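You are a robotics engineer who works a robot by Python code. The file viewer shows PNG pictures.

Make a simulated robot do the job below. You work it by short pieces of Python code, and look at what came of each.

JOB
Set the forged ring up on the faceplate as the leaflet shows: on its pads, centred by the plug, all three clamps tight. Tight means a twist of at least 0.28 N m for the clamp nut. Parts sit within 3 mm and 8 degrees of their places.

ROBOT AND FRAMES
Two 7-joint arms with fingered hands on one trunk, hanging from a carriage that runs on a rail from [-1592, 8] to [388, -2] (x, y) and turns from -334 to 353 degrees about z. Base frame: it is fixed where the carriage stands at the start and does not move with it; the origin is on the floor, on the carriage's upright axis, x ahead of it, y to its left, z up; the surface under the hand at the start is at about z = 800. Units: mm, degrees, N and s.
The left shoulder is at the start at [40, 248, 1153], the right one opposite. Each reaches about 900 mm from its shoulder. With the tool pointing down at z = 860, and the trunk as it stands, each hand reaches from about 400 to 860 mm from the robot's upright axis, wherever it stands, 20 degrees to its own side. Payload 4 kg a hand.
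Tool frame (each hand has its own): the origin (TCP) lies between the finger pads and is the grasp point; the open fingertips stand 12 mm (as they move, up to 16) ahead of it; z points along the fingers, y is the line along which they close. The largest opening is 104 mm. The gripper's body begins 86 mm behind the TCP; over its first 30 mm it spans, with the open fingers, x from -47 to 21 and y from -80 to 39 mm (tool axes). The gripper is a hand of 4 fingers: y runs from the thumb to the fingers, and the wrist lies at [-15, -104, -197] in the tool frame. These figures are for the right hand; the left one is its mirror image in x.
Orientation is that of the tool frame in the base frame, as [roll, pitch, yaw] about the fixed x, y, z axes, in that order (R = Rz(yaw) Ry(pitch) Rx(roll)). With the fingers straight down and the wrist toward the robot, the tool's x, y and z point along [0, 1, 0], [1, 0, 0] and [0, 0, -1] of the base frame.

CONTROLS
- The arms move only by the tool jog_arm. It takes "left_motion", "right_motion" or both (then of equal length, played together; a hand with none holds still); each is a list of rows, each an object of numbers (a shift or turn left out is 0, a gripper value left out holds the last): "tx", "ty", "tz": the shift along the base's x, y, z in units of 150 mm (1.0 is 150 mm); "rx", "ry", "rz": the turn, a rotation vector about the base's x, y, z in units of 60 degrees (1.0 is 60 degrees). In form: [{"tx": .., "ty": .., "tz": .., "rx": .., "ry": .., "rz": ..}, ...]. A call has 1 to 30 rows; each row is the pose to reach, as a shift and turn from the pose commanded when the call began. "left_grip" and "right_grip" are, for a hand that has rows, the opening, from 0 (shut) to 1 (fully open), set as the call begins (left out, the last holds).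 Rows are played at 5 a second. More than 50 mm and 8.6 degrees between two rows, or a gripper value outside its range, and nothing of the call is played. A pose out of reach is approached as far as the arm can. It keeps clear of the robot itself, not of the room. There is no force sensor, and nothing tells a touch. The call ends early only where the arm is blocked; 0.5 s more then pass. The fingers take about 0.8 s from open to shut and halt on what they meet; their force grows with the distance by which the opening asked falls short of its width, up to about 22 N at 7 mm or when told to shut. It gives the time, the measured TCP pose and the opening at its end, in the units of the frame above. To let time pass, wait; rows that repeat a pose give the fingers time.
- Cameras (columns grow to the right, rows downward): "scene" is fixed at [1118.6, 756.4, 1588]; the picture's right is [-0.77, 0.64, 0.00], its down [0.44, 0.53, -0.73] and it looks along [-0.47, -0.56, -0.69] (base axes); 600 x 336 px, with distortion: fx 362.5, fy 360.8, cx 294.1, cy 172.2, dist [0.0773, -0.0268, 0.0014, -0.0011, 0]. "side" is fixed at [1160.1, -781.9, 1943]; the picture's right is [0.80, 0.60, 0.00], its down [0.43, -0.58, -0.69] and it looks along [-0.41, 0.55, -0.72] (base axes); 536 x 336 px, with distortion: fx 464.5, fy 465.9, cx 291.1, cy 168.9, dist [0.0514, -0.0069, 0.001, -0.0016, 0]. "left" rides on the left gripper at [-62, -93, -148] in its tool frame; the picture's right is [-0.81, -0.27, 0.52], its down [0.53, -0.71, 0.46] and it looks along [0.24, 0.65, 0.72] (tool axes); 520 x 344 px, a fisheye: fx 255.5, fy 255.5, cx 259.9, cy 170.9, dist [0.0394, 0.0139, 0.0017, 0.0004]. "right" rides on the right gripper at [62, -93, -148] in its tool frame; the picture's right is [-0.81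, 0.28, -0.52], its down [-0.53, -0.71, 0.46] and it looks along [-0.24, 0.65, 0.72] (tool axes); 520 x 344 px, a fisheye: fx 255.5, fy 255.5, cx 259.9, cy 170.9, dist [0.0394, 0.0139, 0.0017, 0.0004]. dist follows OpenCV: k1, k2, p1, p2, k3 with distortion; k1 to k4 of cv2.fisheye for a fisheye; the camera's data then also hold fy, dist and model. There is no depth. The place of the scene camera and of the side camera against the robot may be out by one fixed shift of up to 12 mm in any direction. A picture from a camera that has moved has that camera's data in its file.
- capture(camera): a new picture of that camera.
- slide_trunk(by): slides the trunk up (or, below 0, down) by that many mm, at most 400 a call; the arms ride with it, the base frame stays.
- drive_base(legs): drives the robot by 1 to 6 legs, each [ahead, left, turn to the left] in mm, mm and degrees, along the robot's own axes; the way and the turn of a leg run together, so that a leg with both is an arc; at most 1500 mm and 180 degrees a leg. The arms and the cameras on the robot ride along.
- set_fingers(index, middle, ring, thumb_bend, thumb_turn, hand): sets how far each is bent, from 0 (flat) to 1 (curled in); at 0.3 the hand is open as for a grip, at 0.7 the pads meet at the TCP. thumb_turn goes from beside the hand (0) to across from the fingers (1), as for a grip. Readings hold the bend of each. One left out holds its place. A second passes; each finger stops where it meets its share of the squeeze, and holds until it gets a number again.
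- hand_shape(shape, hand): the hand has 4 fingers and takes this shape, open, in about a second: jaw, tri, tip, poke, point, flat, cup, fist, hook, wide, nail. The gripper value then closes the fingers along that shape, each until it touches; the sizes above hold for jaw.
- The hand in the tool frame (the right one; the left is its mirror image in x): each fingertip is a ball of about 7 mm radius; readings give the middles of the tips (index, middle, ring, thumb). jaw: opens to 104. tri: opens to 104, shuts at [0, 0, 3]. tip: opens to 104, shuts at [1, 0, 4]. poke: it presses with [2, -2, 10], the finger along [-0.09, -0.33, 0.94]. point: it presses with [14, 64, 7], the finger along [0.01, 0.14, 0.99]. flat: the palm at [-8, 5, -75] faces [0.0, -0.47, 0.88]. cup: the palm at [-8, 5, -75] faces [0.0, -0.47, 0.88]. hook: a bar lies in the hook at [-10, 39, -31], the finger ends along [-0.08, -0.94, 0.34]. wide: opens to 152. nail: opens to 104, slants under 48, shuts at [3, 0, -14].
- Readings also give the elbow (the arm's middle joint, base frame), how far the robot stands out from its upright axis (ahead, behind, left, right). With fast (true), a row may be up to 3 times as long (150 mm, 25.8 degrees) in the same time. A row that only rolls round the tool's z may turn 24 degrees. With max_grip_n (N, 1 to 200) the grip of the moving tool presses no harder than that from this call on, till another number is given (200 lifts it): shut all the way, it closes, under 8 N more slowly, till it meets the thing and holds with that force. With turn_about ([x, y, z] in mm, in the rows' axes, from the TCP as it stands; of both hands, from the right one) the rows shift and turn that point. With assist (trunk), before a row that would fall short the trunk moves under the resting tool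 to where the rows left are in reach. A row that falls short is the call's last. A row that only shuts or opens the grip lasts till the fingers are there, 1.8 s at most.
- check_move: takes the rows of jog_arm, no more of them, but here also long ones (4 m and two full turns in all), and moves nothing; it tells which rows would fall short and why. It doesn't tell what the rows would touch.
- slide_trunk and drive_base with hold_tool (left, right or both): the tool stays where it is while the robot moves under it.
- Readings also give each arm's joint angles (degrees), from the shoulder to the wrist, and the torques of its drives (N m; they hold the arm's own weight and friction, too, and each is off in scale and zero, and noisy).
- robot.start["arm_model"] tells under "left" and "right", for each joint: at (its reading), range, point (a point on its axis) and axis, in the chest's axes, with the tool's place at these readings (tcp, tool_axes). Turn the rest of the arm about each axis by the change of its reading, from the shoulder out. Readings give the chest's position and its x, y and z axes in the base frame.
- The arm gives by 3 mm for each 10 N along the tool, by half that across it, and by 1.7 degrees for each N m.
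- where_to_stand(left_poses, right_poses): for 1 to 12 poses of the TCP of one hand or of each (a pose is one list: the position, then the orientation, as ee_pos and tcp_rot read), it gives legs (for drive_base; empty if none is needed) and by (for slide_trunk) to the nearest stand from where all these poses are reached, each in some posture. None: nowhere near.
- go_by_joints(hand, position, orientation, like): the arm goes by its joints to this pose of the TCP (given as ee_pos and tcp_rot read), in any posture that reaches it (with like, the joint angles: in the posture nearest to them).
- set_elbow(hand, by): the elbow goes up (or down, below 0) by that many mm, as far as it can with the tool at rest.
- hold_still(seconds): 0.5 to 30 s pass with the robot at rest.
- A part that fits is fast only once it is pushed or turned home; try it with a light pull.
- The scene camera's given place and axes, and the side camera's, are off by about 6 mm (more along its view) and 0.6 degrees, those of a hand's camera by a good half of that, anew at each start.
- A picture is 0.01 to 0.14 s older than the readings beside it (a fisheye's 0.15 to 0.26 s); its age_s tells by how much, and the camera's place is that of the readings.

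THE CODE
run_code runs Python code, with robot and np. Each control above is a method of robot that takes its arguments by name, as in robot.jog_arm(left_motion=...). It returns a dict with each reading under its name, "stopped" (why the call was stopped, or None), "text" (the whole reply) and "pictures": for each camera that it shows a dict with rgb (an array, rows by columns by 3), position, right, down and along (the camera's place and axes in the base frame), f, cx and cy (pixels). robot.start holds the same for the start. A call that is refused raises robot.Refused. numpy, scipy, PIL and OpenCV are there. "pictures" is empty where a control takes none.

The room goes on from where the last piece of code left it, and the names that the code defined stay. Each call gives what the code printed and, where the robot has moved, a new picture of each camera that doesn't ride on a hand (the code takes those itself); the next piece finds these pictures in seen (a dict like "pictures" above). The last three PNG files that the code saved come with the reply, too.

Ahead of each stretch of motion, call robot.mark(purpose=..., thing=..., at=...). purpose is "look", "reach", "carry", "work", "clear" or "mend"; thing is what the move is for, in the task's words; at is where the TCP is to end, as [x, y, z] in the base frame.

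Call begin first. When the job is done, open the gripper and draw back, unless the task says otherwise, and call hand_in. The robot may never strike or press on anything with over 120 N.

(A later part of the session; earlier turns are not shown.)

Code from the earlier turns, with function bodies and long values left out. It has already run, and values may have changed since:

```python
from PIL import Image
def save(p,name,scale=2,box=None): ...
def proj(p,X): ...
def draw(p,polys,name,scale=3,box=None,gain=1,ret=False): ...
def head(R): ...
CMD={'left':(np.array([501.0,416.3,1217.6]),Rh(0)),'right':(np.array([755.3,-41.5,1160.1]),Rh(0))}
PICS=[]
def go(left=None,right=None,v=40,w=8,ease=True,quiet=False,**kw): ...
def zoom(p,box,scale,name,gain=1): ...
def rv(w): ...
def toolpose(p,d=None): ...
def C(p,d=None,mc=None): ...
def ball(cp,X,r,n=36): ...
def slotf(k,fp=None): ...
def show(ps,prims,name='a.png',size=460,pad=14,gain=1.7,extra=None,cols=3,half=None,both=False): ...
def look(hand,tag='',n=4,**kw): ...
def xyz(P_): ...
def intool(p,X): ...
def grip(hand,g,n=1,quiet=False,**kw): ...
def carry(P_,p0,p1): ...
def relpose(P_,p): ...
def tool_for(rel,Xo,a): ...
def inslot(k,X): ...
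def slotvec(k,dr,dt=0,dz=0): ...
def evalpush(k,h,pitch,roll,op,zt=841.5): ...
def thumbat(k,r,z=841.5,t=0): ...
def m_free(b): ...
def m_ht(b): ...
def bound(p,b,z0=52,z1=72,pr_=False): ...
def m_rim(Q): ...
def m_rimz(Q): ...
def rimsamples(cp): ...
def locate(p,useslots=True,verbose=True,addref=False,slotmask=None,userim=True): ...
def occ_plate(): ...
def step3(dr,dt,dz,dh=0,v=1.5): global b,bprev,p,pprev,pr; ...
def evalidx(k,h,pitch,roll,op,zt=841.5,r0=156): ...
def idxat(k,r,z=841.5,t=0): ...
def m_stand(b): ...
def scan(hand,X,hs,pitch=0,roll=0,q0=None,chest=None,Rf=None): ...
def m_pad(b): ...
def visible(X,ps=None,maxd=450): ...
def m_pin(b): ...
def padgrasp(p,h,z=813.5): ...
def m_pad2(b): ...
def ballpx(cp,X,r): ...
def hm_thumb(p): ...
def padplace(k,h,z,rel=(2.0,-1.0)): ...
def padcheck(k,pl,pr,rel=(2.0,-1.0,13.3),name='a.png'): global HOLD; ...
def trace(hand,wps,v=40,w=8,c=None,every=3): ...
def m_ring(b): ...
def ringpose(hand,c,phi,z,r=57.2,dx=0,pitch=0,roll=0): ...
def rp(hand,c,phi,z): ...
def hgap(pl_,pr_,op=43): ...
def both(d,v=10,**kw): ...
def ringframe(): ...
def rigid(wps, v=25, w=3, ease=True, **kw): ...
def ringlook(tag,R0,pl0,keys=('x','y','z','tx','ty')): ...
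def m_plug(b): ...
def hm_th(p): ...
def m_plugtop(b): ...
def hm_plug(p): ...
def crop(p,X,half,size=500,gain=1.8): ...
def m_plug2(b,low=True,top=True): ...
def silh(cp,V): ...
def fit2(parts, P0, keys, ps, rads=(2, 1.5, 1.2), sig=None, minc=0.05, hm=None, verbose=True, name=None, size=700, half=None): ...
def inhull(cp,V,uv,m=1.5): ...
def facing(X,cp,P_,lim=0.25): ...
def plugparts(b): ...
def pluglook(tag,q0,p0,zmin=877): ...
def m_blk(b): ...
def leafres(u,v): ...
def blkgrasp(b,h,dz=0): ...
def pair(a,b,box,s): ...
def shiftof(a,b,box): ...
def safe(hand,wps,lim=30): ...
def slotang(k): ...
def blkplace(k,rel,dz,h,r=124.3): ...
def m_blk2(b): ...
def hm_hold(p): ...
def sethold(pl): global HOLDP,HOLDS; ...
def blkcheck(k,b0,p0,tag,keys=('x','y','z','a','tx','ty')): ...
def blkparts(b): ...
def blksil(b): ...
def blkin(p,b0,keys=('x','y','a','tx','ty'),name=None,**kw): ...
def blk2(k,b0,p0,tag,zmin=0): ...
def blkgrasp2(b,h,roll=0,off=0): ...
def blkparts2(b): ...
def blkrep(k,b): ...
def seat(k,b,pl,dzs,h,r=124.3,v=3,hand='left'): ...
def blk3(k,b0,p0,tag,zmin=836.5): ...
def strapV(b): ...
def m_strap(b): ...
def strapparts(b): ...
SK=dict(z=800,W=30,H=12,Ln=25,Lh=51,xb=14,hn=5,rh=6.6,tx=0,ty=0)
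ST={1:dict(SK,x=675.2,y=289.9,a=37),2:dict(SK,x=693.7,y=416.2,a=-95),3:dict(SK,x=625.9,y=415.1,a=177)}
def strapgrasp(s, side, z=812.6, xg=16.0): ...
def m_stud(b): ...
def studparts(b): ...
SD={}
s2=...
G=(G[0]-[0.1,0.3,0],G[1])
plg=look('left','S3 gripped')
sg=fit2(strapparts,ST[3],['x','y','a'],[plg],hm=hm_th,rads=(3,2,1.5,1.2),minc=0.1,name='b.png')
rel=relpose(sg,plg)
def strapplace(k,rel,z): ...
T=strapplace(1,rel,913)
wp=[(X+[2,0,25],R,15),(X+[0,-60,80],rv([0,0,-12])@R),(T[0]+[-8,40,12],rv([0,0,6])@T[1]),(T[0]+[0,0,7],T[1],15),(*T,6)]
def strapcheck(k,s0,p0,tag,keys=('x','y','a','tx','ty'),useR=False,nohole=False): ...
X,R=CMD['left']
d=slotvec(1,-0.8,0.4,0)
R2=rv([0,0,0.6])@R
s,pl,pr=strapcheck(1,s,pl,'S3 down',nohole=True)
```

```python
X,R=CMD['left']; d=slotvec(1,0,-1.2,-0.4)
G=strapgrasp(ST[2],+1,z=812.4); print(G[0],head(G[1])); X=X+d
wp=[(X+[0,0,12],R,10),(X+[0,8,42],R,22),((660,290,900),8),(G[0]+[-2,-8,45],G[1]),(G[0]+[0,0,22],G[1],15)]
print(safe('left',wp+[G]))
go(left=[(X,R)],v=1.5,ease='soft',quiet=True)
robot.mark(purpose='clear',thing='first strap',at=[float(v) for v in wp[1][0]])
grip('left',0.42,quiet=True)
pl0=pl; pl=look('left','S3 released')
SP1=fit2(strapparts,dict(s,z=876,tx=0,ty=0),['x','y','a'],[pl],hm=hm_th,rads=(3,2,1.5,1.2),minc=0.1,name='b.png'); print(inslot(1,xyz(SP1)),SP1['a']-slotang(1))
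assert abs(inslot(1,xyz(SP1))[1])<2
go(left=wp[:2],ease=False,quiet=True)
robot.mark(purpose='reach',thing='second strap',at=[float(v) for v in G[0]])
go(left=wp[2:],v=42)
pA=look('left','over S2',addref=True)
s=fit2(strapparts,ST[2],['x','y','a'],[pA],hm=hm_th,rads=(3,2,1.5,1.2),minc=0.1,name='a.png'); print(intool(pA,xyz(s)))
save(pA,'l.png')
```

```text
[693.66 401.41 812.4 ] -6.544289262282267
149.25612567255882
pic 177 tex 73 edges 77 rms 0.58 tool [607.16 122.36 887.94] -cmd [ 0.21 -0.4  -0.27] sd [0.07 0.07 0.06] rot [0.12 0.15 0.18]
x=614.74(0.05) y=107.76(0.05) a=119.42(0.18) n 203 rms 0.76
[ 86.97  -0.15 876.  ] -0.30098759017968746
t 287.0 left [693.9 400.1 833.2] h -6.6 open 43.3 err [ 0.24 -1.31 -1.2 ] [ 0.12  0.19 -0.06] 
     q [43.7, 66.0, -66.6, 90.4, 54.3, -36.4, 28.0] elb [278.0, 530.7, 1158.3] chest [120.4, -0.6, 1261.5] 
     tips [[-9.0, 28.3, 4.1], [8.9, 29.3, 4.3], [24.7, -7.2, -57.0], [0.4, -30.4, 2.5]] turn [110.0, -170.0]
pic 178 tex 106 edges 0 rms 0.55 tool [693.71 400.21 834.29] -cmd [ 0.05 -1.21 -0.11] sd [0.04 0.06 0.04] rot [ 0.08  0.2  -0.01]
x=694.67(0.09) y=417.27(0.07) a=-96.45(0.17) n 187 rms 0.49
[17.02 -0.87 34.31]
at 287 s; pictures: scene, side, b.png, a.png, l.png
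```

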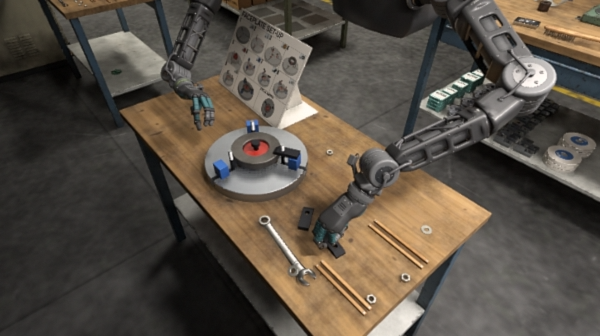

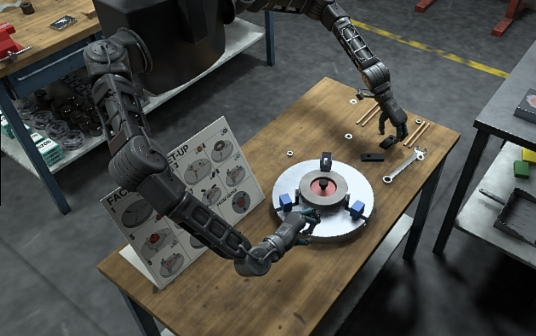

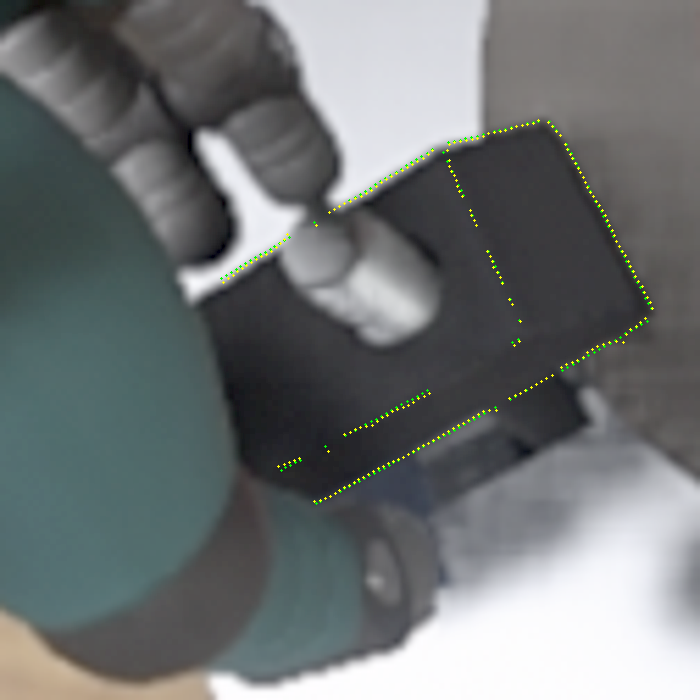

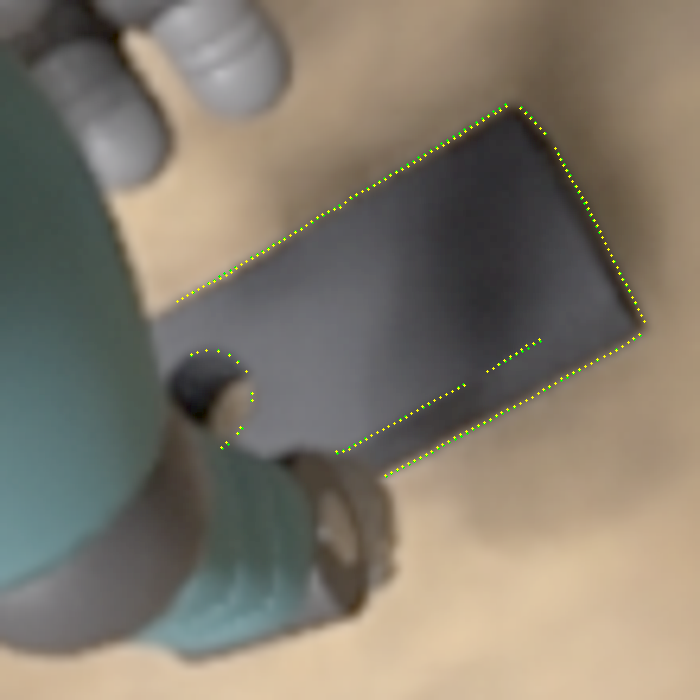

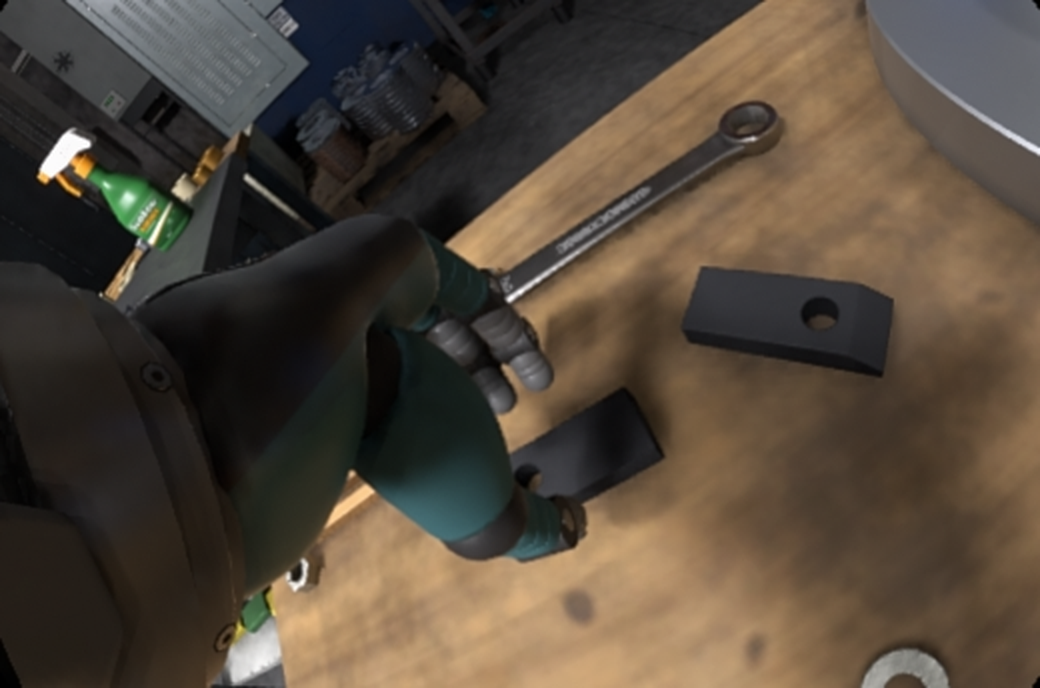

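```python
ST[2]=s; G=strapgrasp(s,+1,z=812.5); G=(G[0]+[0,0.8,0],G[1])
go(left=[(*G,9)],quiet=True)
grip('left',0,max_grip_n=10)
plg=look('left','S2 gripped')
sg=fit2(strapparts,dict(s,nohole=True),['x','y','a'],[plg],hm=hm_th,rads=(3,2,1.5,1.2),minc=0.1,name='b.png'); rel=relpose(sg,plg); print(rel[0])
T=strapplace(2,rel,913); print(T[0],head(T[1]))
X,R=CMD['left']
wp=[(X+[0,0,25],R,15),(X+[-12,-70,85],rv([0,0,-4])@R),((655,190,936),-16),(T[0]+[6,35,12],rv([0,0,2])@T[1]),(T[0]+[0,0,7],T[1],15),(*T,6)]
print(safe('left',wp))
robot.mark(purpose='carry',thing='second strap over stud 2',at=[float(v) for v in T[0]-[0,0,37]])
go(left=wp,v=40)
s,pl,pr=strapcheck(2,sg,plg,'S2 over stud',nohole=True,useR=True,keys=('x','y','z','a','tx','ty'))
zoom(pr,(100,20,260,150),7,'c.png',1.6)
```

```text
t 290.0 left [691.3 402.5 811. ] h -6.5 open 24.8 err [-2.16  0.4  -1.5 ] [ 0.11  0.09 -0.05] 
     q [42.3, 64.4, -67.0, 87.8, 53.2, -34.2, 27.9] elb [279.9, 527.5, 1146.7] chest [120.5, -0.7, 1261.5] 
     tips [[-8.3, 19.8, 4.4], [7.6, 19.4, 4.1], [25.6, -7.4, -61.4], [-0.5, -19.2, 2.9]] turn [10.0, -160.0]
pic 179 tex 106 edges 0 rms 0.51 tool [692.28 402.4  812.6 ] -cmd [-1.19  0.3   0.1 ] sd [0.03 0.05 0.03] rot [ 0.14  0.16 -0.07]
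x=694.25(0.14) y=417.25(0.07) a=-96.18(0.24) n 140 rms 0.54
[14.95  0.31 12.63]
[605.25 -57.55 925.6 ] -30.627505654871296
99.80700964149443
t 294.4 left [605.5 -57.4 925.7] h -30.5 open 24.3 err [0.25 0.15 0.1 ] [ 0.09 -0.02  0.13] 
     q [54.7, 22.2, -75.2, 106.0, 31.5, -73.2, 48.6] elb [423.5, 341.0, 1087.5] chest [120.9, -2.3, 1261.9] 
     tips [[-8.3, 19.8, 4.4], [7.6, 19.4, 4.1], [25.2, -5.2, -65.7], [-0.5, -19.2, 2.9]] turn [200.0, -130.0]
pic 180 tex 174 edges 49 rms 0.65 tool [606.05 -57.37 925.71] -cmd [0.8  0.18 0.11] sd [0.08 0.06 0.09] rot [0.07 0.08 0.12]
pic 181 tex 27 edges 113 rms 0.90 tool [ 733.48 -137.52  898.84] -cmd [-1.52  0.48  0.84] sd [0.17 0.14 0.08] rot [ 0.07  0.11 -0.04]
x=613.39(0.13) y=-44.49(0.09) z=912.87(0.11) a=-120.14(0.22) tx=-0.03(0.19) ty=0.55(0.18) n 327 rms 0.59
hole-stud r -0.40 t 0.08 z 912.9 yaw 0.14 tilt rad -0.46 tang -0.30 in tool [14.79 -0.15 12.88]
at 294 s; pictures: scene, side, b.png, a.png, c.png
```

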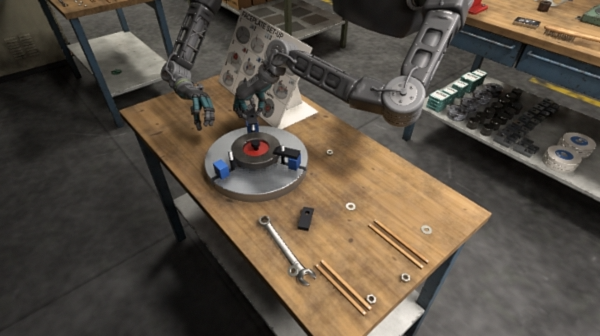

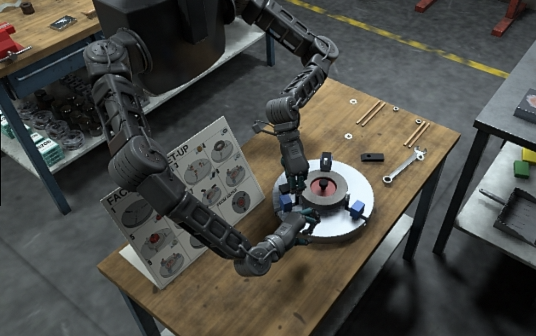

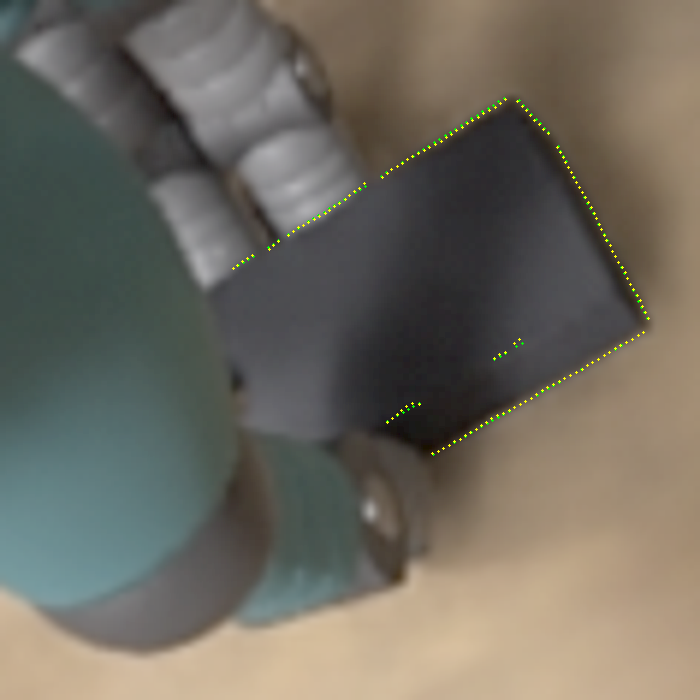

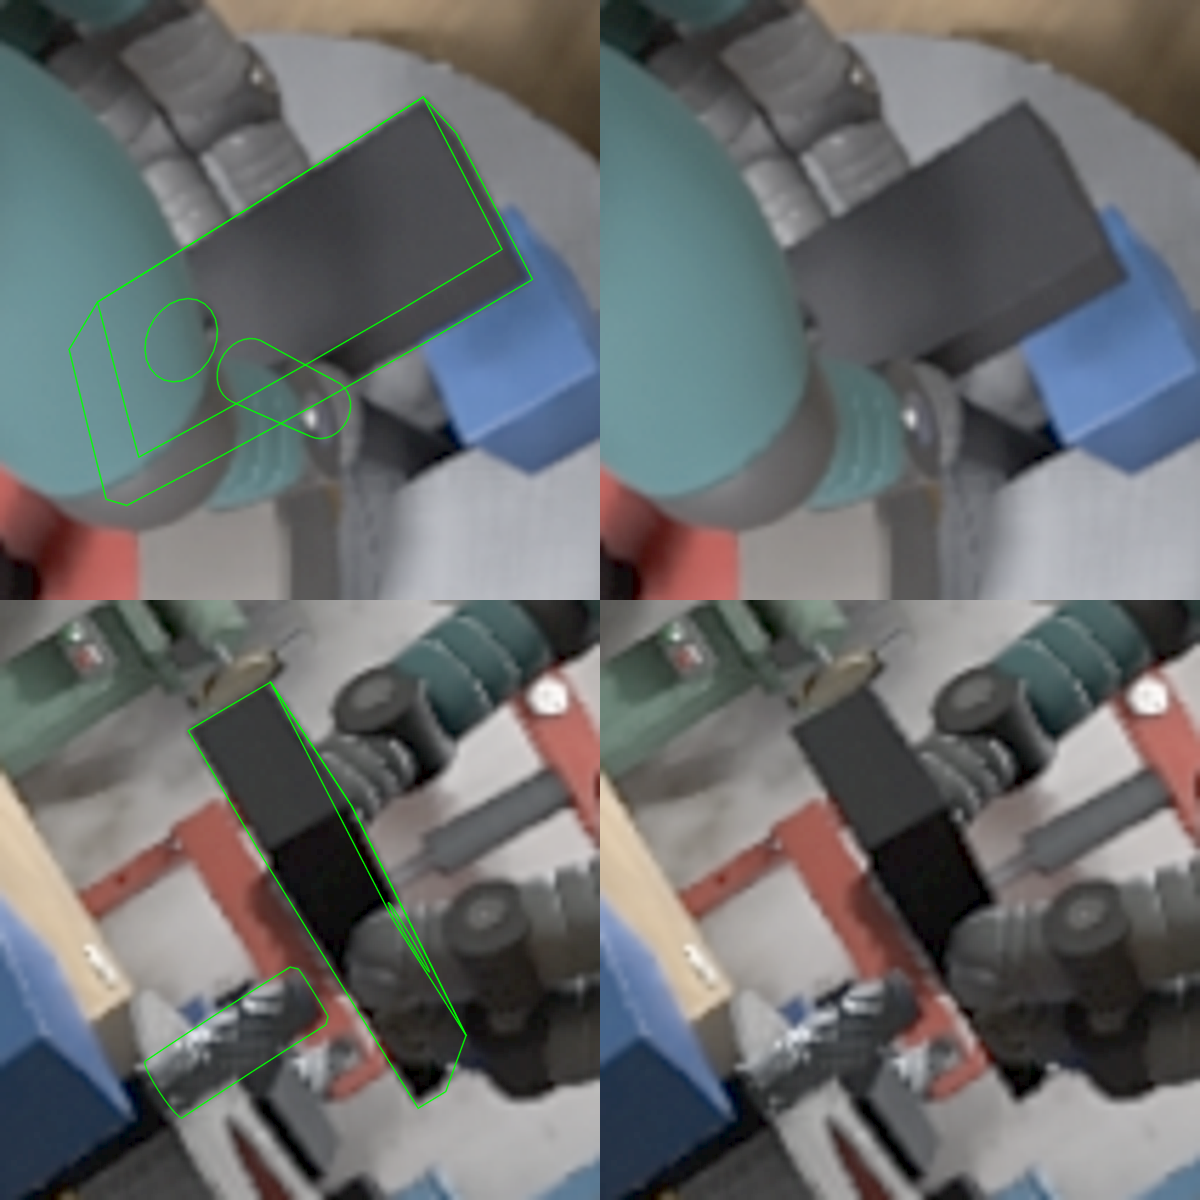

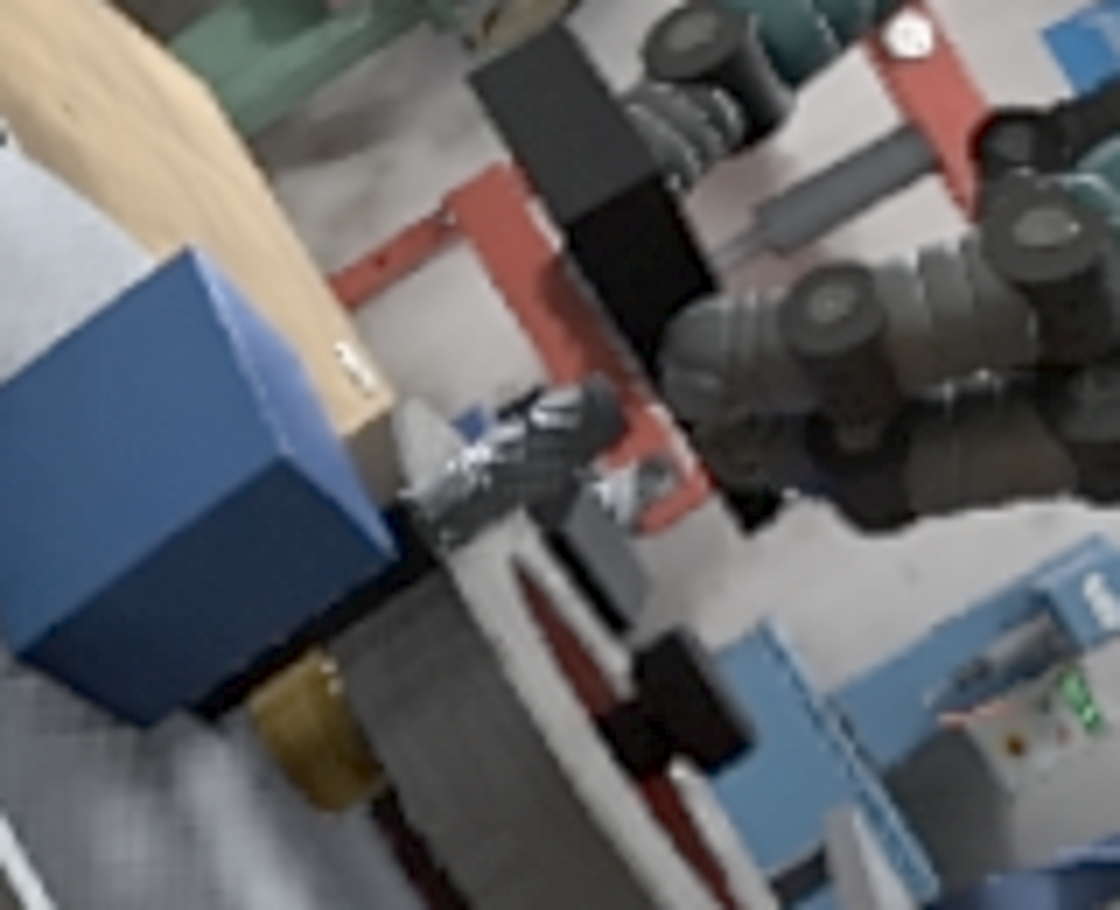

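```python
Xt,Rt=toolpose(PICS[171]); cp=C(PICS[172])
ls=[]
for y in range(-20,41,10): ls.append((np.array([Xt+Rt@np.array([25,y,z]) for z in np.linspace(-70,0,8)]),1))
for z in range(-70,1,10): ls.append((np.array([Xt+Rt@np.array([25,y,z]) for y in np.linspace(-20,40,8)]),1))
c=np.round(proj(cp,np.array([Xt+Rt@[25,10,-30]]))[0]).astype(int)
a=draw(cp,ls,None,10,(c[0]-35,c[1]-35,c[0]+35,c[1]+35),2.0,True); b_=draw(cp,[(ball(cp,Xt+Rt@[25,0,0],1.),1),(ball(cp,Xt+Rt@[25,20,-20],1.),1)],None,10,(c[0]-35,c[1]-35,c[0]+35,c[1]+35),2.0,True)
Image.fromarray(np.hstack([a,b_])).save('a.png')
```

```text
at 294 s; pictures: a.png
```

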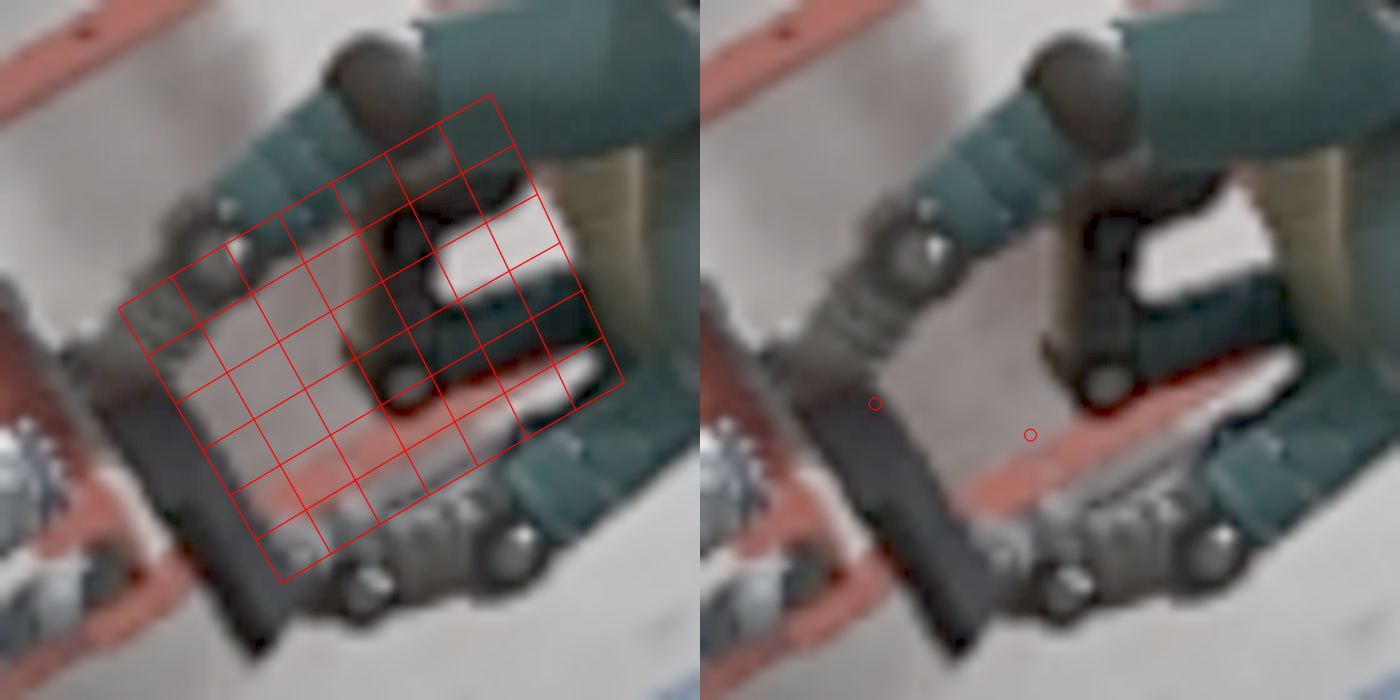

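```python
X,R=CMD['left']; d=slotvec(2,0.2,0,0)
go(left=[(X+d+[0,0,-11],R,3.5)],v=3)
s,pl,pr=strapcheck(2,s,pl,'S2 on stud',nohole=True,useR=True,keys=('x','y','z','a','tx','ty'))
ok=abs(s['z']-902)<1.5 and np.hypot(s['tx'],s['ty'])<2.5
if ok:
    X,R=CMD['left']; go(left=[(X+[0,0,876.1-s['z']],R,5)],v=5)
    s,pl,pr=strapcheck(2,s,pl,'S2 down',nohole=True,useR=True,keys=('x','y','z','a','tx','ty')); print(inslot(2,xyz(s)))
```

```text
t 295.9 left [604.3 -57.9 913.9] h -30.5 open 23.8 err [-0.85 -0.18 -0.7 ] [ 0.09 -0.02  0.13] 
     q [53.8, 22.2, -75.7, 105.3, 30.4, -72.1, 48.7] elb [418.6, 343.0, 1082.2] chest [120.9, -2.3, 1261.9] 
     tips [[-9.6, 19.4, 4.3], [8.9, 19.9, 3.3], [24.9, -3.4, -66.1], [-0.9, -20.2, 2.6]] turn [200.0, -70.0]
pic 182 tex 174 edges 45 rms 0.64 tool [605.39 -57.52 913.82] -cmd [ 0.24  0.2  -0.78] sd [0.08 0.06 0.1 ] rot [0.08 0.1  0.15]
pic 183 tex 30 edges 121 rms 0.94 tool [ 733.62 -137.46  898.85] -cmd [-1.38  0.54  0.85] sd [0.17 0.14 0.08] rot [ 0.03  0.12 -0.03]
x=612.45(0.12) y=-44.52(0.08) z=901.46(0.08) a=-119.58(0.20) tx=1.54(0.13) ty=-0.05(0.16) n 330 rms 0.69
hole-stud r 0.09 t -0.72 z 901.5 yaw 0.71 tilt rad -0.73 tang 1.36 in tool [14.76 -0.45 12.4 ]
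t 297.8 left [605.2 -57.1 889.5] h -30.5 open 23.8 err [0.05 0.62 0.26] [ 0.09 -0.02  0.13] 
     q [52.3, 22.2, -77.5, 103.3, 28.3, -69.1, 49.3] elb [409.7, 344.6, 1075.4] chest [120.2, -0.9, 1261.0] 
     tips [[-9.6, 19.4, 4.3], [8.9, 19.9, 3.3], [24.9, -3.4, -66.1], [-0.9, -20.2, 2.6]] turn [190.0, -70.0]
pic 184 tex 161 edges 41 rms 0.66 tool [604.98 -57.69 889.28] -cmd [-0.17  0.02  0.05] sd [0.08 0.07 0.09] rot [0.03 0.09 0.12]
pic 185 tex 30 edges 115 rms 0.90 tool [ 733.59 -137.52  898.74] -cmd [-1.41  0.48  0.74] sd [0.17 0.14 0.07] rot [ 0.1   0.1  -0.03]
x=611.87(0.11) y=-44.90(0.08) z=876.43(0.09) a=-119.45(0.19) tx=0.44(0.14) ty=0.87(0.18) n 325 rms 0.70
hole-stud r 0.72 t -1.03 z 876.4 yaw 0.83 tilt rad -0.97 tang -0.06 in tool [14.5  -0.5  12.88]
[ 89.67  -0.74 876.43]
at 298 s; pictures: scene, side, a.png
```

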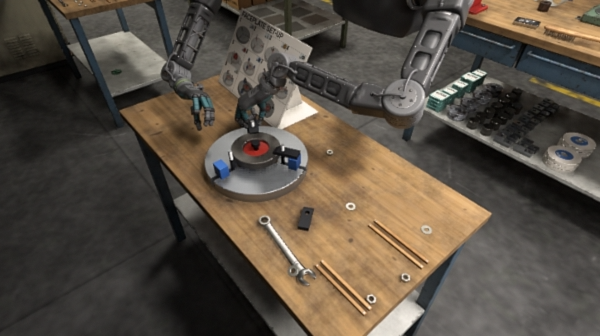

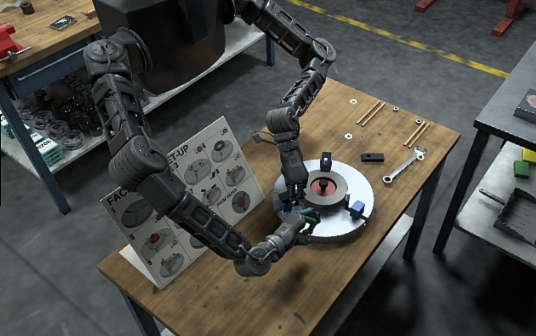

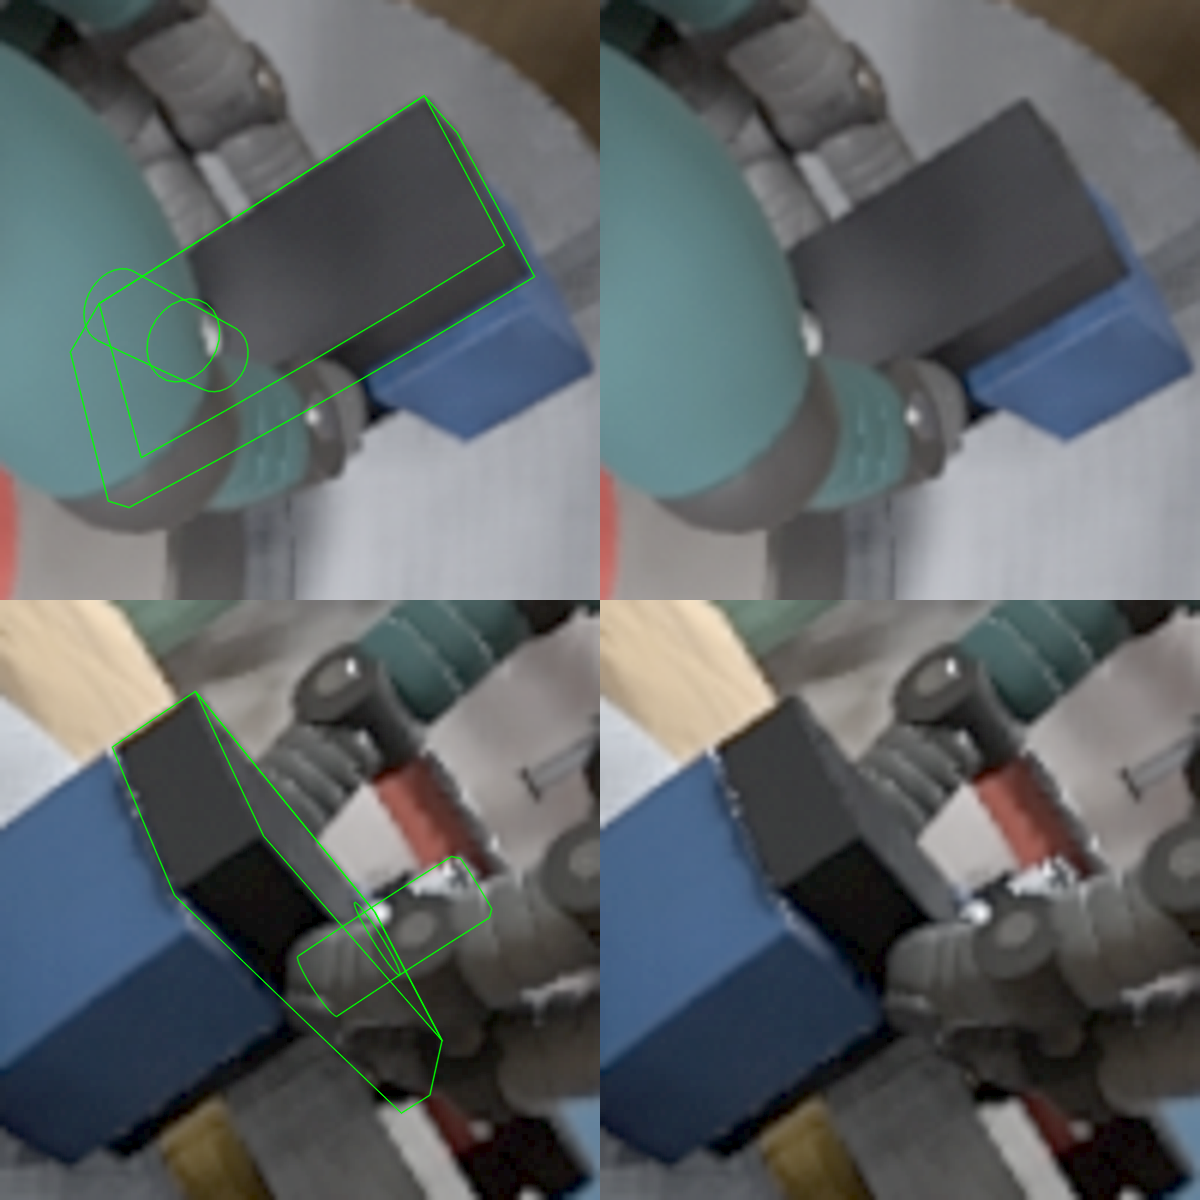

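```python
X,R=CMD['left']; d=slotvec(2,-1.9,0.6,-0.3); R=rv([0,0,-0.5])@R; X=X+d
ST[1]=fit2(strapparts,dict(ST[1],**SK),['x','y','a'],[PICS[97],PICS[178]],hm=hm_th,rads=(2,1.5,1.2),minc=0.1)
G=strapgrasp(ST[1],-1,z=812.5); print(G[0],head(G[1]))
wp=[(X+[0,0,12],R,10),(X+[0,0,42],R,22),((655,130,932),-42),(G[0]+[-4,-25,55],G[1]),(G[0]+[0,0,22],G[1],15)]
print(safe('left',wp+[G]))
go(left=[(X,R)],v=1.2,ease='soft',quiet=True)
robot.mark(purpose='clear',thing='second strap',at=[float(v) for v in wp[1][0]])
grip('left',0.42,quiet=True)
pl=look('left','S2 released'); pr=look('right','S2 released'); sethold(pl)
SP2=fit2(strapparts,dict(s,x=s['x']+d[0],y=s['y']+d[1],z=876,tx=0,ty=0),['x','y','a'],[pl,pr],hm=hm_hold,rads=(3,2,1.5,1.2),minc=0.1,name='b.png'); e=inslot(2,xyz(SP2)); print(e,SP2['a']-slotang(2))
assert abs(e[1])<1.8 and abs(e[0]-87.5)<1.5
go(left=wp[:2],ease=False,quiet=True)
robot.mark(purpose='reach',thing='third strap',at=[float(v) for v in G[0]])
go(left=wp[2:],v=42)
pA=look('left','over S1',addref=True)
s=fit2(strapparts,ST[1],['x','y','a'],[pA],hm=hm_th,rads=(3,2,1.5,1.2),minc=0.1,name='a.png'); print(intool(pA,xyz(s)))
save(pA,'l.png')
```

```text
x=675.52(0.04) y=289.97(0.03) a=36.49(0.07) n 694 rms 0.61
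[688.74 299.   812.5 ] -53.51341760151524
87.60949718934936
pic 186 tex 160 edges 39 rms 0.66 tool [606.36 -57.1  889.24] -cmd [-0.27 -0.72  0.3 ] sd [0.08 0.07 0.09] rot [-0.    0.04  0.12]
pic 187 tex 29 edges 110 rms 0.93 tool [ 733.75 -137.55  898.83] -cmd [-1.25  0.45  0.83] sd [0.17 0.14 0.08] rot [ 0.02  0.1  -0.  ]
x=613.33(0.09) y=-43.80(0.07) a=-121.24(0.16) n 372 rms 0.71
[ 87.98  -0.03 876.  ] -0.9550565045373105
t 304.2 left [687.1 299.5 834.8] h -53.7 open 42.6 err [-1.64  0.5   0.3 ] [-0.06 -0.42 -0.19] 
     q [48.4, 56.6, -67.5, 82.4, 95.2, -43.6, -43.4] elb [320.8, 499.6, 1137.8] chest [120.3, -0.9, 1261.1] 
     tips [[-8.6, 28.9, 5.5], [8.8, 28.9, 4.3], [25.4, -7.3, -56.4], [1.2, -30.9, 2.9]] turn [130.0, -210.0]
pic 188 tex 94 edges 29 rms 0.67 tool [688.09 298.   834.44] -cmd [-0.65 -1.   -0.06] sd [0.06 0.08 0.08] rot [-0.01 -0.26 -0.19]
x=675.53(0.05) y=289.89(0.05) a=36.38(0.17) n 236 rms 0.52
[-15.06  -0.99  34.39]
at 304 s; pictures: scene, side, b.png, a.png, l.png
```

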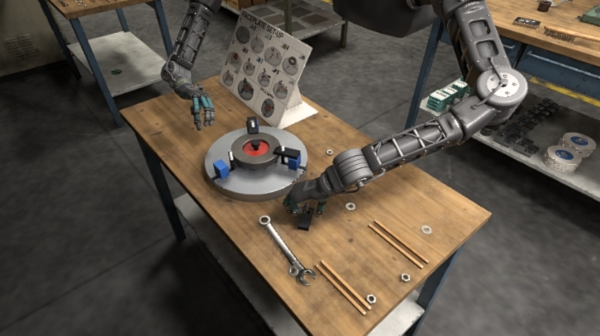

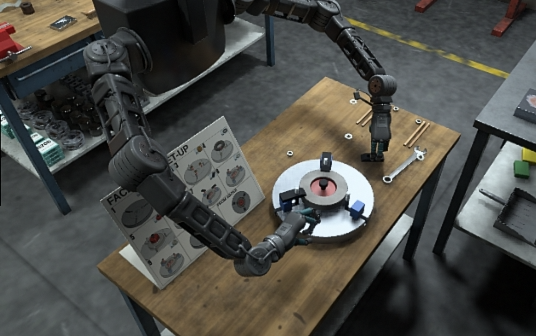

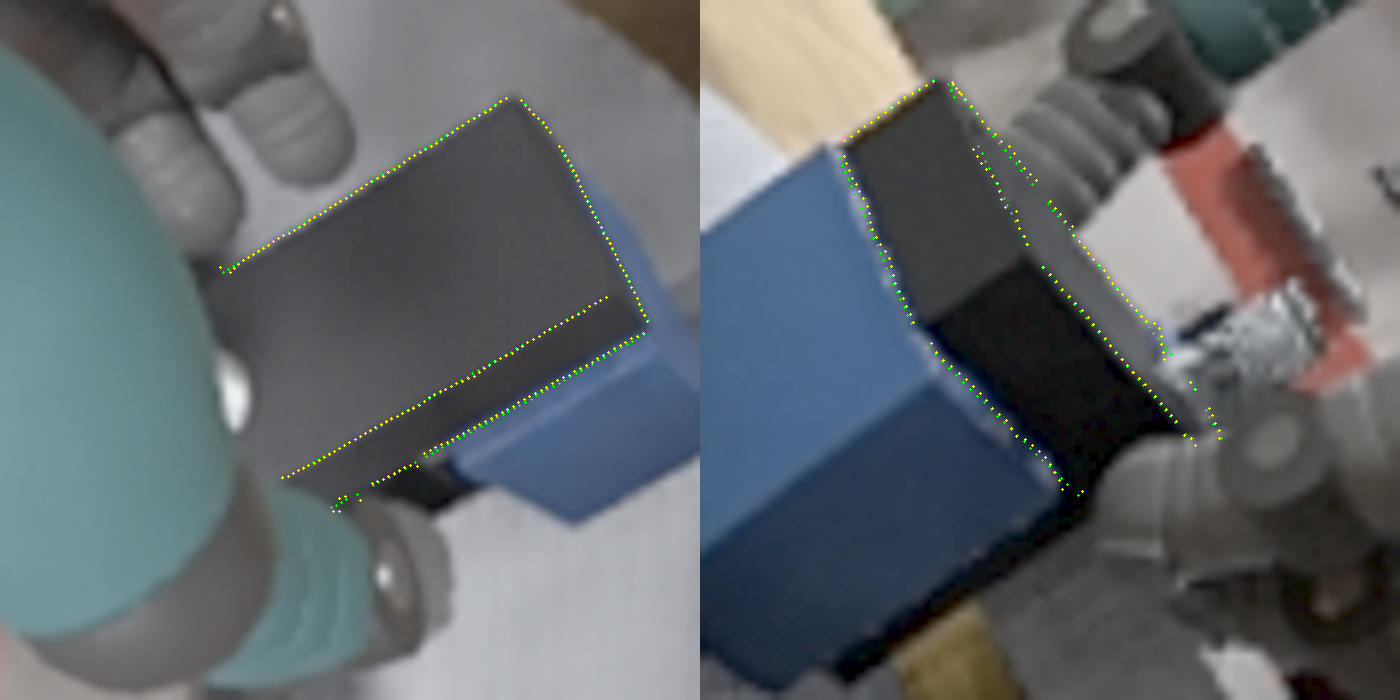

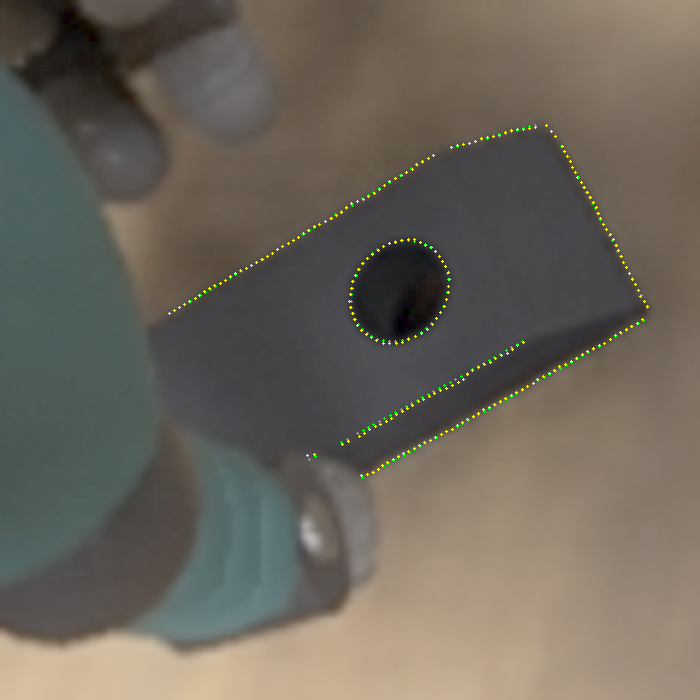

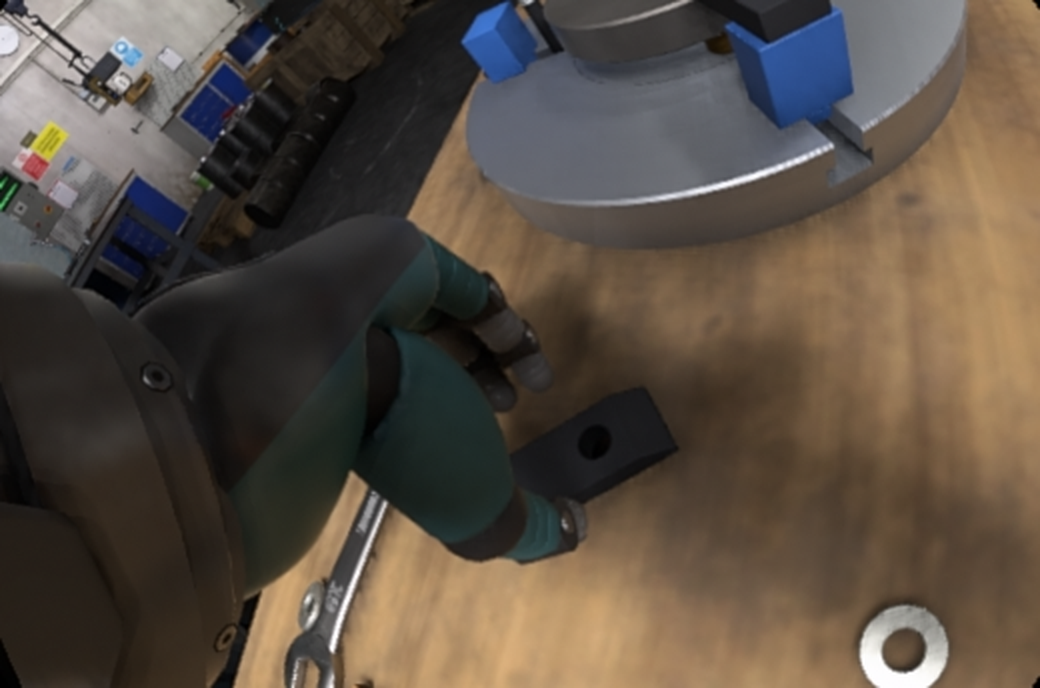

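```python
ST[1]=s; G=strapgrasp(s,-1,z=812.5); G=(G[0]+[0.6,0.8,0],G[1])
go(left=[(*G,9)],quiet=True)
grip('left',0,max_grip_n=10)
plg=look('left','S1 gripped')
sg=fit2(strapparts,s,['x','y','a'],[plg],hm=hm_th,rads=(3,2,1.5,1.2),minc=0.1); rel=relpose(sg,plg); print(rel[0])
SD[0].update(x=745.4,y=31.6)
T=strapplace(0,rel,913); print(T[0],head(T[1]))
X,R=CMD['left']
wp=[(X+[0,0,25],R,15),(X+[15,-55,85],rv([0,0,-8])@R),(T[0]+[-4,45,12],rv([0,0,5])@T[1]),(T[0]+[0,0,7],T[1],15),(*T,6)]
print(safe('left',wp))
robot.mark(purpose='carry',thing='third strap over stud 0',at=[float(v) for v in T[0]-[0,0,37]])
go(left=wp,v=40)
s,pl,pr=strapcheck(0,sg,plg,'S1 over stud')
```

```text
t 307.7 left [688.7 299.3 812.6] h -53.7 open 24.6 err [-0.67 -0.4   0.1 ] [-0.06 -0.42 -0.08] 
     q [46.8, 54.7, -67.4, 79.4, 95.6, -42.3, -45.8] elb [321.1, 495.7, 1128.0] chest [120.3, -0.8, 1261.1] 
     tips [[-9.2, 19.5, 4.0], [8.3, 19.0, 4.3], [24.7, -7.1, -61.6], [-0.3, -20.6, 3.9]] turn [90.0, -220.0]
pic 189 tex 99 edges 31 rms 0.59 tool [689.13 298.88 812.17] -cmd [-0.23 -0.81 -0.33] sd [0.05 0.06 0.05] rot [-0.01 -0.28 -0.02]
x=675.29(0.05) y=290.13(0.04) a=36.32(0.20) n 222 rms 0.60
[-16.39  -1.19  12.11]
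[761.74  30.38 925.17] -90.2412330143158
282.7230245888241
t 311.2 left [761.8  30.9 925.8] h -90.0 open 24.6 err [0.06 0.52 0.63] [-0.12  0.12  0.24] 
     q [67.8, 13.8, -68.1, 49.1, 96.6, -69.3, -65.3] elb [462.6, 298.7, 1150.5] chest [120.1, -0.9, 1260.8] 
     tips [[-9.2, 19.5, 4.0], [8.8, 19.1, 3.3], [24.9, -5.1, -66.1], [-0.8, -20.5, 2.6]] turn [20.0, -170.0]
pic 190 tex 36 edges 95 rms 0.63 tool [760.79  30.8  924.8 ] -cmd [-0.95  0.43 -0.38] sd [0.13 0.13 0.15] rot [-0.1   0.19  0.24]
pic 191 tex 21 edges 119 rms 0.93 tool [ 733.84 -137.5   898.77] -cmd [-1.16  0.5   0.77] sd [0.18 0.2  0.1 ] rot [0.05 0.16 0.03]
x=744.40(0.07) y=31.97(0.07) a=0.75(0.30) tx=-0.07(0.30) ty=-0.06(0.45) n 219 rms 0.62
hole-stud r -1.00 t 0.37 z 912.7 yaw 1.03 tilt rad -0.07 tang -0.06 in tool [-16.39  -1.23  12.11]
at 311 s; pictures: scene, side, a.png
```

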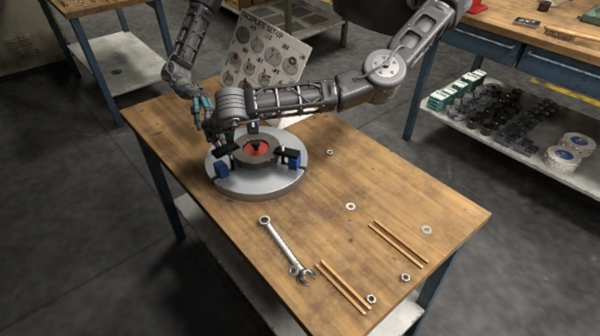

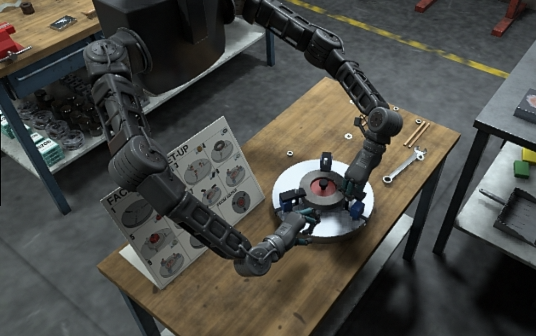

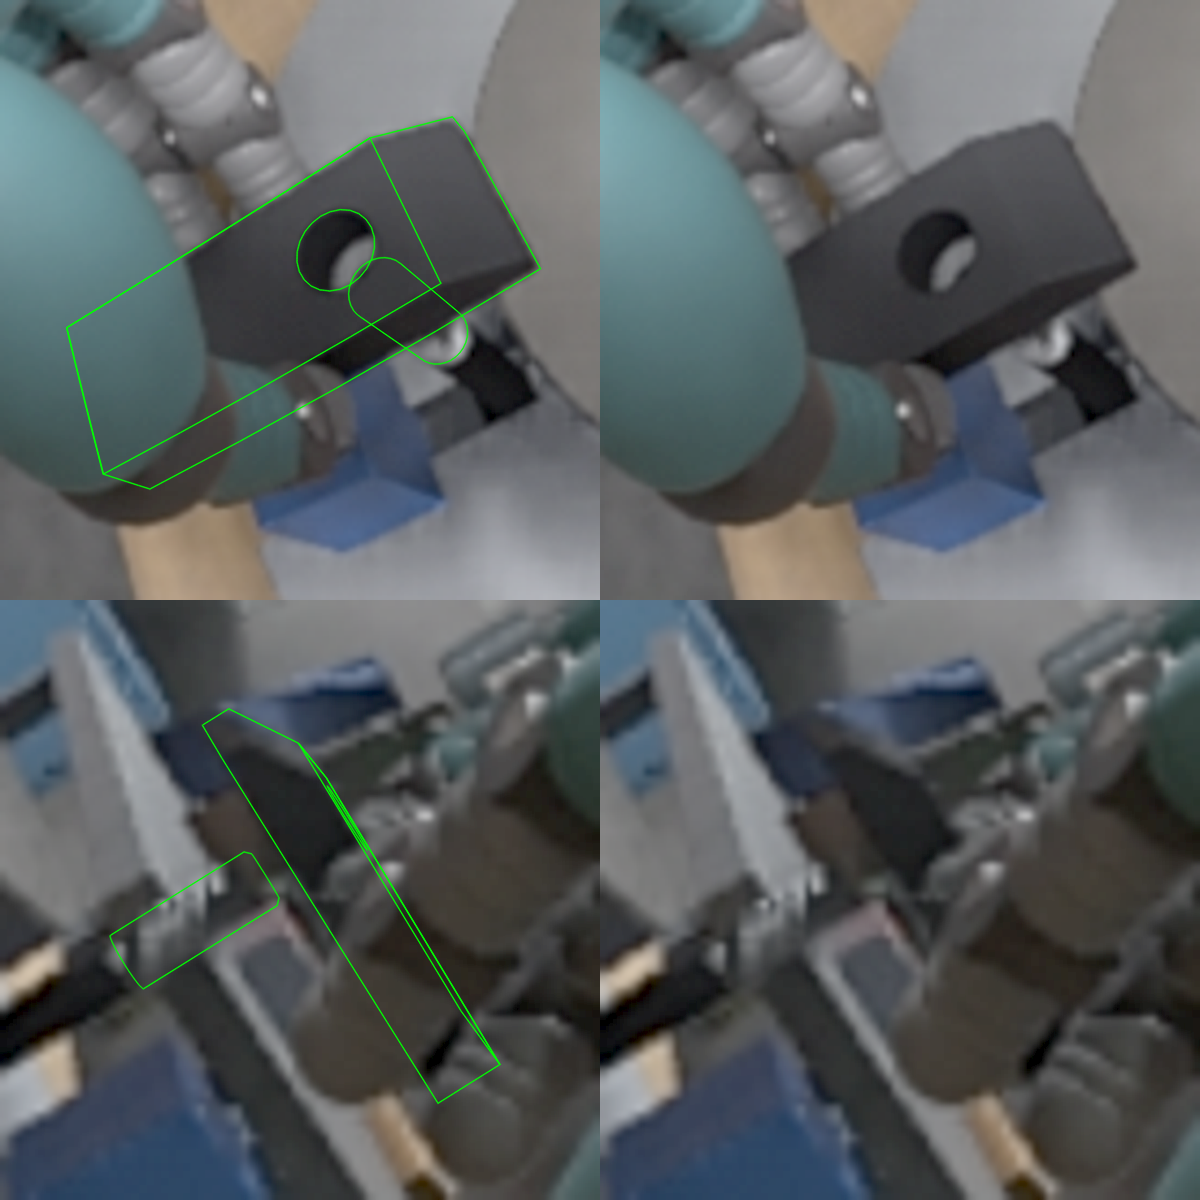

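```python
X,R=CMD['left']; d=slotvec(0,0.9,-0.3,0); R=rv([0,0,-0.7])@R
go(left=[(X+d+[0,0,-2],R,3),(X+d+[0,0,-11],R,3.5)],v=3)
s,pl,pr=strapcheck(0,s,pl,'S1 on stud',nohole=True)
ok=abs(s['z']-902)<1.5 and np.hypot(s['tx'],s['ty'])<3; e=inslot(0,xyz(s)); print(e,ok)
if ok:
    X,R=CMD['left']; d=slotvec(0,np.clip(87.6-e[0],-.6,.6),np.clip(-e[1],-.6,.6),0); go(left=[(X+d+[0,0,876.0-s['z']],R,5)],v=5)
    s,pl,pr=strapcheck(0,s,pl,'S1 down',nohole=True); print(inslot(0,xyz(s)))
```

```text
t 312.9 left [760.6  30.1 914.7] h -90.8 open 24.7 err [-2.03  0.03  0.53] [-0.12  0.12  0.14] 
     q [67.2, 12.7, -67.9, 47.0, 96.6, -69.3, -67.4] elb [463.8, 293.4, 1147.0] chest [120.1, -0.9, 1260.8] 
     tips [[-9.2, 19.5, 4.0], [8.8, 19.1, 3.3], [24.9, -5.1, -66.1], [0.5, -20.7, 4.0]] turn [10.0, -170.0]
pic 192 tex 36 edges 96 rms 0.68 tool [761.11  30.09 914.18] -cmd [-1.53  0.01  0.01] sd [0.12 0.13 0.15] rot [-0.05  0.21  0.25]
pic 193 tex 23 edges 112 rms 0.94 tool [ 733.82 -137.46  898.82] -cmd [-1.18  0.54  0.82] sd [0.18 0.2  0.1 ] rot [0.04 0.15 0.03]
x=744.77(0.07) y=31.52(0.07) a=0.25(0.41) tx=0.01(0.29) ty=-0.62(0.75) n 178 rms 0.63
hole-stud r -0.63 t -0.08 z 902.1 yaw 0.53 tilt rad 0.01 tang -0.62 in tool [-16.36  -1.29  12.11]
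[ 87.05  -0.21 902.06] True
t 315.0 left [764.   30.3 889.1] h -90.8 open 25.0 err [0.82 0.02 0.99] [-0.12  0.12  0.14] 
     q [65.7, 10.3, -67.5, 42.1, 96.3, -68.1, -71.0] elb [461.9, 280.4, 1138.5] chest [120.2, -0.9, 1260.8] 
     tips [[-9.2, 19.5, 4.0], [8.8, 19.1, 3.3], [24.9, -5.1, -66.1], [0.5, -20.7, 4.0]] turn [10.0, -170.0]
pic 194 tex 27 edges 80 rms 0.54 tool [762.96  29.72 888.11] -cmd [-0.23 -0.56  0.  ] sd [0.12 0.13 0.14] rot [-0.09  0.2   0.23]
pic 195 tex 22 edges 113 rms 0.94 tool [ 733.55 -137.37  898.82] -cmd [-1.45  0.63  0.82] sd [0.18 0.19 0.09] rot [ 0.04  0.1  -0.01]
x=746.94(0.07) y=31.40(0.08) a=-1.23(0.40) tx=0.40(0.33) ty=-0.67(0.76) n 159 rms 0.62
hole-stud r 1.54 t -0.20 z 876.0 yaw -0.95 tilt rad 0.40 tang -0.66 in tool [-16.04  -1.54  12.1 ]
[ 89.23  -0.32 875.99]
at 315 s; pictures: scene, side, a.png
```

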